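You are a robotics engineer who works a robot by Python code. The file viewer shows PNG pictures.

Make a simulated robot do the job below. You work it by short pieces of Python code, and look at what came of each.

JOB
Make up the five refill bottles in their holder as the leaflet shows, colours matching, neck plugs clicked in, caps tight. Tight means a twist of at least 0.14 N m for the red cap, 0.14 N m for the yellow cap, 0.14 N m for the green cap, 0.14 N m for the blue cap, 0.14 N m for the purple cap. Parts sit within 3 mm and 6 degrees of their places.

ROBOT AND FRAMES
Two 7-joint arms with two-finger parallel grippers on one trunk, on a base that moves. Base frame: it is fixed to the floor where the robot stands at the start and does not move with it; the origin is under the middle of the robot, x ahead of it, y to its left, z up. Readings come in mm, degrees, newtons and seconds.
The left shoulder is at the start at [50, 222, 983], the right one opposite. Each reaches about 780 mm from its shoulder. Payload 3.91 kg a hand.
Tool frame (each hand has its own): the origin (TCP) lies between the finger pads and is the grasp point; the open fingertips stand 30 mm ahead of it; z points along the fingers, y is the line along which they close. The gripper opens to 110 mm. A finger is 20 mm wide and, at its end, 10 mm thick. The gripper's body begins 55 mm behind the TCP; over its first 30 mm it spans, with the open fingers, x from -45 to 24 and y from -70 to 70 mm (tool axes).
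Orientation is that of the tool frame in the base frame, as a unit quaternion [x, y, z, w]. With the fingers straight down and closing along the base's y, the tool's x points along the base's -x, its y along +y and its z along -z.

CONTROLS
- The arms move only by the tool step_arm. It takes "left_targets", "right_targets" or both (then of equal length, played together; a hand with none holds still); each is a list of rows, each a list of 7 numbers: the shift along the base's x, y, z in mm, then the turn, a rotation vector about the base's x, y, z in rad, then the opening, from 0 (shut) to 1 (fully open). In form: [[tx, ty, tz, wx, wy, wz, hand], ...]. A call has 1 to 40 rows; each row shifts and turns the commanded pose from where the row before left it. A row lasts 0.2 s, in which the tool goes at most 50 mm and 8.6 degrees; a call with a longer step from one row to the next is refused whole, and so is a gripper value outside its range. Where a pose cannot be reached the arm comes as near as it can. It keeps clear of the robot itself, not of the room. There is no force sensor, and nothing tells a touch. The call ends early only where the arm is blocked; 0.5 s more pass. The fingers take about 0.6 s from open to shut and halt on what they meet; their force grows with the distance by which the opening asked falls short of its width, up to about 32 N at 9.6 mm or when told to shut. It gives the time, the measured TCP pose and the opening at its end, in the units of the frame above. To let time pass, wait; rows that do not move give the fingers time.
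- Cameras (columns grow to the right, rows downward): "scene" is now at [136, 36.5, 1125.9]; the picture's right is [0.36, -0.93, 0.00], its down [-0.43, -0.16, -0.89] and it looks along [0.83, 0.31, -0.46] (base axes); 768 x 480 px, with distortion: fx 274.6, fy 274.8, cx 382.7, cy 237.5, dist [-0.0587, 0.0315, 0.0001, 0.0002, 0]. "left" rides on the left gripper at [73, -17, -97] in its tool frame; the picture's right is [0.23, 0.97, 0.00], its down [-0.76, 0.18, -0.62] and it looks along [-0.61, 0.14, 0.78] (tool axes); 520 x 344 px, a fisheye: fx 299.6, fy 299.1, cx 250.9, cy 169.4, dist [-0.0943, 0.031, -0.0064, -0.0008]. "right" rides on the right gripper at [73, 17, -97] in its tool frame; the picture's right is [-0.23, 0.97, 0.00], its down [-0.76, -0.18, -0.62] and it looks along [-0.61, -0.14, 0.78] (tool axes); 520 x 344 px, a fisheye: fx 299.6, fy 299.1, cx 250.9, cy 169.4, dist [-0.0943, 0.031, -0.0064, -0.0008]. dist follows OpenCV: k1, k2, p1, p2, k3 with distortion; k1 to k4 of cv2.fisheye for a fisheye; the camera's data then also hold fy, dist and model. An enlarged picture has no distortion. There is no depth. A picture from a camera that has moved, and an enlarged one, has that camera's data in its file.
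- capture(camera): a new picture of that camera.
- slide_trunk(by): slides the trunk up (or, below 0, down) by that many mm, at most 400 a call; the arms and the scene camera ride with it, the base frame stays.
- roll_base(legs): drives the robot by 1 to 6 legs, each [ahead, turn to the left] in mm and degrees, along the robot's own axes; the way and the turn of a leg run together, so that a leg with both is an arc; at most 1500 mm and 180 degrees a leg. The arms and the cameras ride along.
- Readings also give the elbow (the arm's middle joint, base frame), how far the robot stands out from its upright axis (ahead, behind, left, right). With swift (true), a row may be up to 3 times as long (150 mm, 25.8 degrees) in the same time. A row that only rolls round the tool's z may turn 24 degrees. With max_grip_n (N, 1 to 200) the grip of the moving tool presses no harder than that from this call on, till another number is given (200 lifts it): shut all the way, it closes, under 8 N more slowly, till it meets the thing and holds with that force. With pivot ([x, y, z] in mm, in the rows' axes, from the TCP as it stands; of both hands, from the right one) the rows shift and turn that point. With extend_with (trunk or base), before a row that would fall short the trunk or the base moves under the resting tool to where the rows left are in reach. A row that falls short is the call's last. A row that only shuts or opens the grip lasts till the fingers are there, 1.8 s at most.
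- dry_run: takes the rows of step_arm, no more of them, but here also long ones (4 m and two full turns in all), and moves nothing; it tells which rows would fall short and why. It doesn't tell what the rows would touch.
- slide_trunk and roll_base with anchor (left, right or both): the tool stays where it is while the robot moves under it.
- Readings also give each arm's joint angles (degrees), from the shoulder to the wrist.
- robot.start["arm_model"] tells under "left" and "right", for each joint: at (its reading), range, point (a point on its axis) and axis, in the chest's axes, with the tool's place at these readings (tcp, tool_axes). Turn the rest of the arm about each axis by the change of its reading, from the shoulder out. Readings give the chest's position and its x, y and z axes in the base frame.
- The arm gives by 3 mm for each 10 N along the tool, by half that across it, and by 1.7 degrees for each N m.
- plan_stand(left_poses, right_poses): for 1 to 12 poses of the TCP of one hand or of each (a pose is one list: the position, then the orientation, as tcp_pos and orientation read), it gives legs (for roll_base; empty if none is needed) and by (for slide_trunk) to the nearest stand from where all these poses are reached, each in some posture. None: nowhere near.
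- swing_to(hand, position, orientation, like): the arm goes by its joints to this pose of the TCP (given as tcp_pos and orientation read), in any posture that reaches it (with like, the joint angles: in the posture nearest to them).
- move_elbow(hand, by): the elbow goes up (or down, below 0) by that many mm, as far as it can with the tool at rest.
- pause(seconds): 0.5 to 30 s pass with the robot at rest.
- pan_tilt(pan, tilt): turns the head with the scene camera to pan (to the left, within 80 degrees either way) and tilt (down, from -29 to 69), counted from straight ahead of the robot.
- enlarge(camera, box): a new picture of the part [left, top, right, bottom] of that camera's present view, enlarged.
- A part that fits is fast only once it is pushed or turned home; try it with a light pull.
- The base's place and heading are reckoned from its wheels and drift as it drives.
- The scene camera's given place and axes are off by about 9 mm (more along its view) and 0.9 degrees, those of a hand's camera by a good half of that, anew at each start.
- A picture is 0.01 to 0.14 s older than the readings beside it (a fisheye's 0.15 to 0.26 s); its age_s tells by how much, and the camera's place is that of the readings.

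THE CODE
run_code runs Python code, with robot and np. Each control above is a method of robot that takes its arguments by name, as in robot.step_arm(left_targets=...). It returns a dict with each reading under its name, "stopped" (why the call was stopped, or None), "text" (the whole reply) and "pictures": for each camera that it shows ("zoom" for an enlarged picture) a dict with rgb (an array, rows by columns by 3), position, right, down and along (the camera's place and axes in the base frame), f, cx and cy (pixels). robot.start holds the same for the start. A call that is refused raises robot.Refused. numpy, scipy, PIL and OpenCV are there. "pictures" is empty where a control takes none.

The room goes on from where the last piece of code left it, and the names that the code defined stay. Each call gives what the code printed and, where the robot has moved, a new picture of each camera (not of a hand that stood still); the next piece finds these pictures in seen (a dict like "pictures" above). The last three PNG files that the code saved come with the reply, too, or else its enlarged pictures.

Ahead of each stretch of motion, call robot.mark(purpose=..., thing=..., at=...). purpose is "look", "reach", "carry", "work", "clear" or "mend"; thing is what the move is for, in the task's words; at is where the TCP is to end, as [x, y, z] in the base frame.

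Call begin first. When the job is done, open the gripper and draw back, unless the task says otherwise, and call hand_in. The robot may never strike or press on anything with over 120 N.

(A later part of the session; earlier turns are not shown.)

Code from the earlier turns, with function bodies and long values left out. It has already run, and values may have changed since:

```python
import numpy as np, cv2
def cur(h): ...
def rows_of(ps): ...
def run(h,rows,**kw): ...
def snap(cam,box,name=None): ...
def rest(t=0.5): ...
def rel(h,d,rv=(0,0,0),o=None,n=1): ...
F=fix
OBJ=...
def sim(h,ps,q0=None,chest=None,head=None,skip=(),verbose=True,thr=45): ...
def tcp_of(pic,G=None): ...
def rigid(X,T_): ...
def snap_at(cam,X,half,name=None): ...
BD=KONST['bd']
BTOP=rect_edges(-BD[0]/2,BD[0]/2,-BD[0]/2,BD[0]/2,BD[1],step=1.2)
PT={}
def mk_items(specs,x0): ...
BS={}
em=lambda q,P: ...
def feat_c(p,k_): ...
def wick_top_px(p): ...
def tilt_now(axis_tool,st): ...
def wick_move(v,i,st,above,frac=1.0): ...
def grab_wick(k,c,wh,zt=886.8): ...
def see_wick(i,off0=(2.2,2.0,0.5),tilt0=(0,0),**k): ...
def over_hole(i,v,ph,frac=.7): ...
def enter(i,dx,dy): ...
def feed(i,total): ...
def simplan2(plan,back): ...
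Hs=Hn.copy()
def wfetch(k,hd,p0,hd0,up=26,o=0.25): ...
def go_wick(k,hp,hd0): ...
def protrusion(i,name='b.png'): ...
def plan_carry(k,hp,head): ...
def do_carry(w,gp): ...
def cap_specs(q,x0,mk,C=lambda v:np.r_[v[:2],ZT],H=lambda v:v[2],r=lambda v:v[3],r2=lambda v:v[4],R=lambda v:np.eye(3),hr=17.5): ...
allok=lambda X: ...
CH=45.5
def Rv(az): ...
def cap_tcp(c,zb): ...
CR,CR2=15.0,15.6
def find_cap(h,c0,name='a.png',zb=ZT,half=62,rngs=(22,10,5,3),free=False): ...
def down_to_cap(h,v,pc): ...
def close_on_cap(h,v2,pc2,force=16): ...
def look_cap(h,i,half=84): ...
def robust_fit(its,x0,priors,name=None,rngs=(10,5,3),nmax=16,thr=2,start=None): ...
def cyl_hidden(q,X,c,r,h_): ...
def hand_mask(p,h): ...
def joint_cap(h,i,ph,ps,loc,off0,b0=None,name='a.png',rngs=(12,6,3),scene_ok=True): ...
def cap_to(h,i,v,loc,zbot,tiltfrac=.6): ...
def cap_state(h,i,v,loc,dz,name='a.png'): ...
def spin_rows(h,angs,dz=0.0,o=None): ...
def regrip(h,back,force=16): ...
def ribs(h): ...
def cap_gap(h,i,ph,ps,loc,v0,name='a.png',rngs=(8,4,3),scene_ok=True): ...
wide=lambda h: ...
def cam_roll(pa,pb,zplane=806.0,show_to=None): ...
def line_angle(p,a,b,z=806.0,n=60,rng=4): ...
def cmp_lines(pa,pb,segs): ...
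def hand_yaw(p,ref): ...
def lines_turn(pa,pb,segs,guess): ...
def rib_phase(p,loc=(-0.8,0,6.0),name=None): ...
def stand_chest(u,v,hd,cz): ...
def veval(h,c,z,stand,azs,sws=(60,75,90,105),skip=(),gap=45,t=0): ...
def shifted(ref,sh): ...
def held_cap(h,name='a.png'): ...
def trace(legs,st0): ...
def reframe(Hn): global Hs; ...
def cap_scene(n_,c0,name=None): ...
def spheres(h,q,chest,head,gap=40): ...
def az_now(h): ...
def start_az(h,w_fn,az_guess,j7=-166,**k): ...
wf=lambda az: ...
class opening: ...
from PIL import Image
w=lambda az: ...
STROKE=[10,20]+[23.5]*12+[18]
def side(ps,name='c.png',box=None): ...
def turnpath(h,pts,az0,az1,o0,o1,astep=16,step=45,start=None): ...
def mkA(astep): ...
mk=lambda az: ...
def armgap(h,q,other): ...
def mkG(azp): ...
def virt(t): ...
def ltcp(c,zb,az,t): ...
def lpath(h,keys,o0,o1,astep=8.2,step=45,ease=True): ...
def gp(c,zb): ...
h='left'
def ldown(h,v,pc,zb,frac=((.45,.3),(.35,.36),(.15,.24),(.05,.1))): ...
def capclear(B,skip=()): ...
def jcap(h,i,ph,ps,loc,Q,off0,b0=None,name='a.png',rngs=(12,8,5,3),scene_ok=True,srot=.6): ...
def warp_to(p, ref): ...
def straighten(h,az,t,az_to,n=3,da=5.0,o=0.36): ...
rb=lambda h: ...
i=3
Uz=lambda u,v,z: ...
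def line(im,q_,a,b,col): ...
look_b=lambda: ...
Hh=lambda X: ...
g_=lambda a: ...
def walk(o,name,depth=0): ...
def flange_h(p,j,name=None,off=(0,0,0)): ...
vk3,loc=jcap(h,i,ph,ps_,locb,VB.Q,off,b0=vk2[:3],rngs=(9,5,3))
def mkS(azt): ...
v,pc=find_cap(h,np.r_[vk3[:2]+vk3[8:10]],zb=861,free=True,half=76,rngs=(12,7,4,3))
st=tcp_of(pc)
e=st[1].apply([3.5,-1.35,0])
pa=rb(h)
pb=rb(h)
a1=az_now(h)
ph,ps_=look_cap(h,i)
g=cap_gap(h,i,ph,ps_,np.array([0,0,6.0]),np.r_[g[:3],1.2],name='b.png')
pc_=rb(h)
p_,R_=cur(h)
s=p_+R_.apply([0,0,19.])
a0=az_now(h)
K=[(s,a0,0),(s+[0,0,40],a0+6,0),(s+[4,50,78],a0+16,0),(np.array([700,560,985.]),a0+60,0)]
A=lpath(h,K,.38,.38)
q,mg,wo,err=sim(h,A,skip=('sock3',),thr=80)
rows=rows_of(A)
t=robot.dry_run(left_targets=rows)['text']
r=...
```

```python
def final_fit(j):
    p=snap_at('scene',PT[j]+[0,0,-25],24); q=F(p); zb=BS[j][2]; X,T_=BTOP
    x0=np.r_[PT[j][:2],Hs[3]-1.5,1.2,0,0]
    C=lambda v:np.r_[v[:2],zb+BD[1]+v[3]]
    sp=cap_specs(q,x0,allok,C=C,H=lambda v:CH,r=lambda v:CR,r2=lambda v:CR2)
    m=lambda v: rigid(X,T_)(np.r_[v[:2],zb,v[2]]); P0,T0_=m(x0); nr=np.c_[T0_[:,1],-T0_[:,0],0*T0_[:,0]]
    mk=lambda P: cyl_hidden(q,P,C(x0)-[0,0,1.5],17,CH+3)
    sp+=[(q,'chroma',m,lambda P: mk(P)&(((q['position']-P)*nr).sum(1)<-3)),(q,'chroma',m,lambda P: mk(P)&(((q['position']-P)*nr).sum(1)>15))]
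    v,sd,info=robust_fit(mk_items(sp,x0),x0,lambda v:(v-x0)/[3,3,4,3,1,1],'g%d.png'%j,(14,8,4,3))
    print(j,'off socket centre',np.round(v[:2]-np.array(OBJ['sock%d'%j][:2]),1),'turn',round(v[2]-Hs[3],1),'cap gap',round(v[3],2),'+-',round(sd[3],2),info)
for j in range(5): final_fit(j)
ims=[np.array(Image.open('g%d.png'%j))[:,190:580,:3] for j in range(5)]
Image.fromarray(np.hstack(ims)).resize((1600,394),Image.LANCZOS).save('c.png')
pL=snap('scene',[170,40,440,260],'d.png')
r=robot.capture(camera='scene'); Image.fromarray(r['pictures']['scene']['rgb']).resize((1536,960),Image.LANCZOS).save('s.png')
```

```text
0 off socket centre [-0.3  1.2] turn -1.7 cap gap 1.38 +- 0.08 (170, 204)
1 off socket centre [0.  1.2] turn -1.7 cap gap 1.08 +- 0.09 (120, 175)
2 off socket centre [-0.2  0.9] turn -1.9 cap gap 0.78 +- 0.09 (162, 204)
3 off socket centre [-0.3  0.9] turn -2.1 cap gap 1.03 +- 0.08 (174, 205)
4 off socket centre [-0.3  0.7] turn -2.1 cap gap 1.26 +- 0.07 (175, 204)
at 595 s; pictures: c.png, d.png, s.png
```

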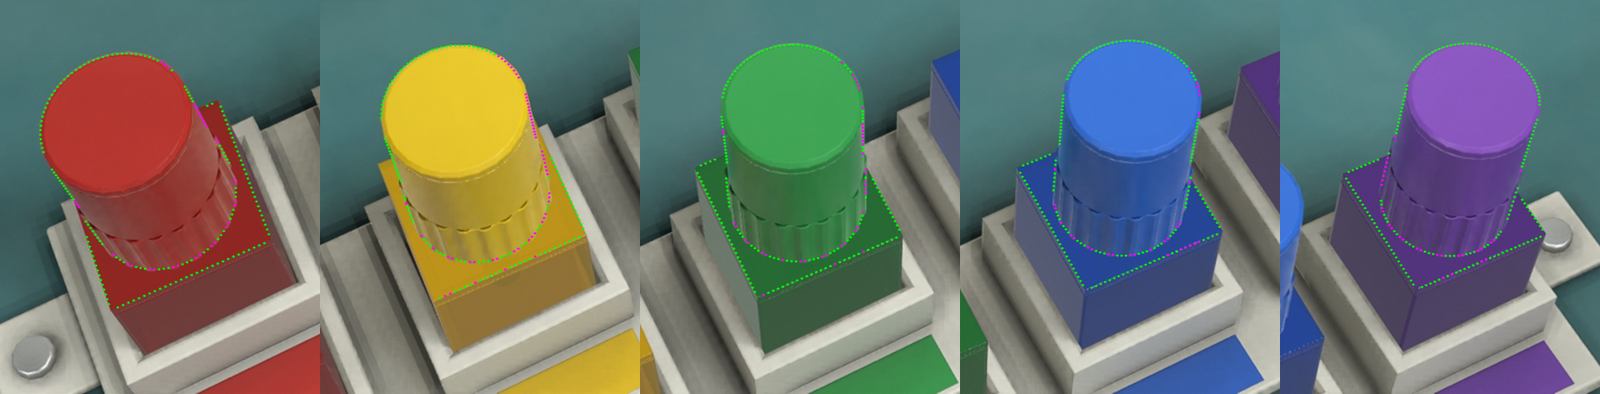

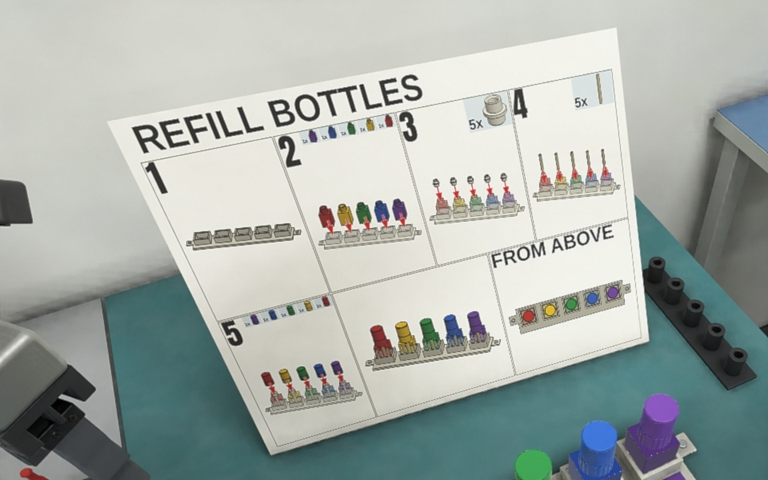

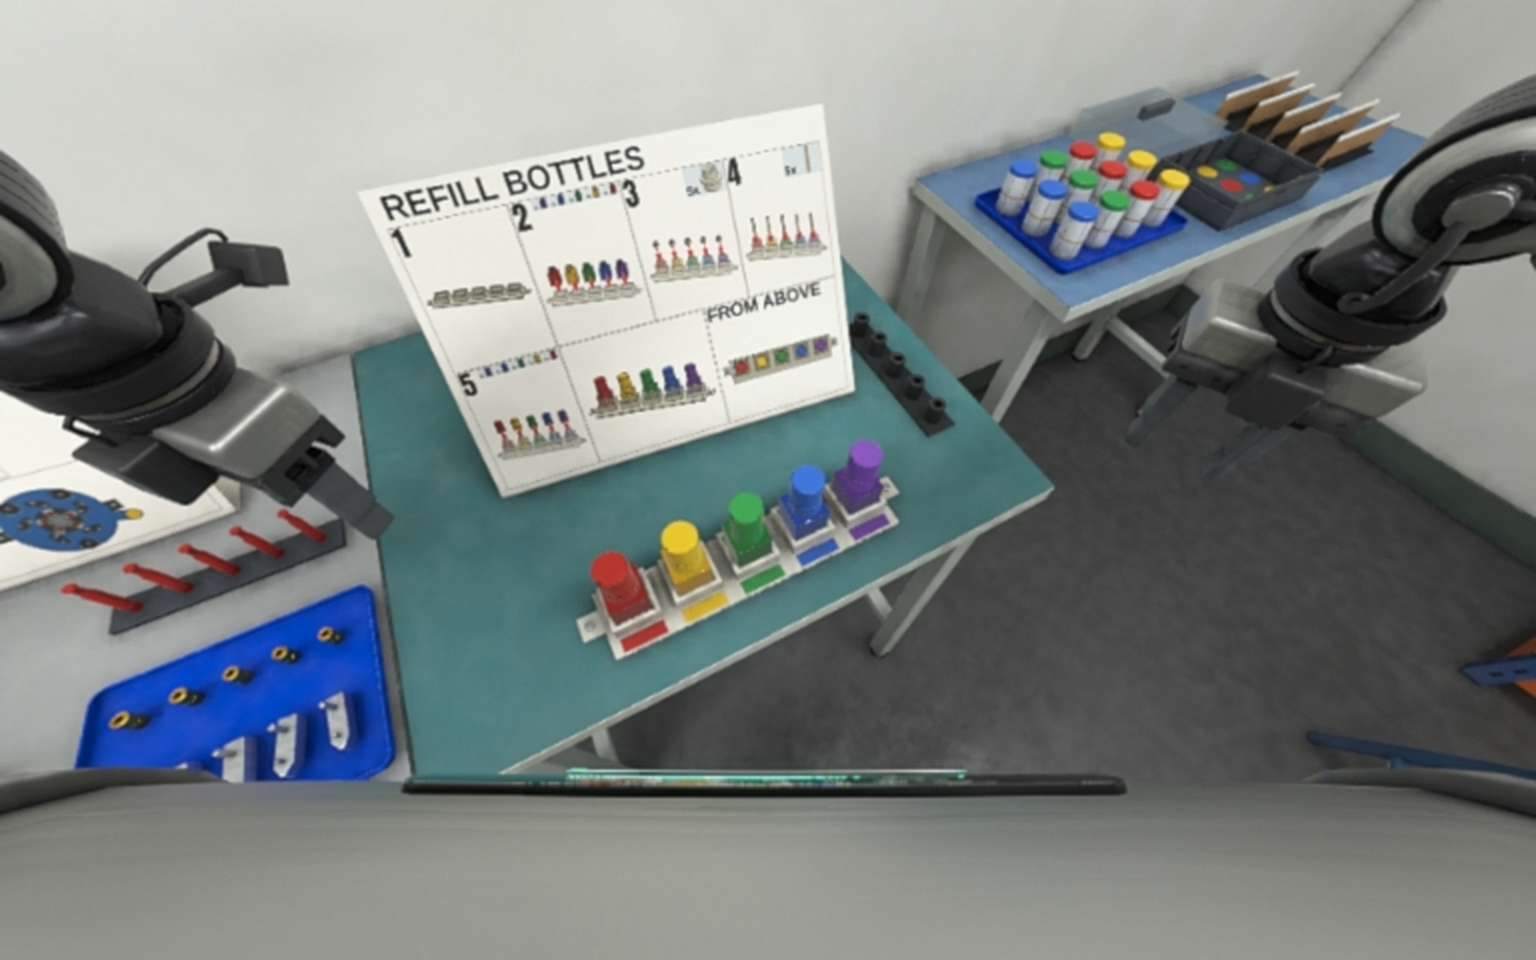

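Request:
hand_in()

```text
Handed in.
```

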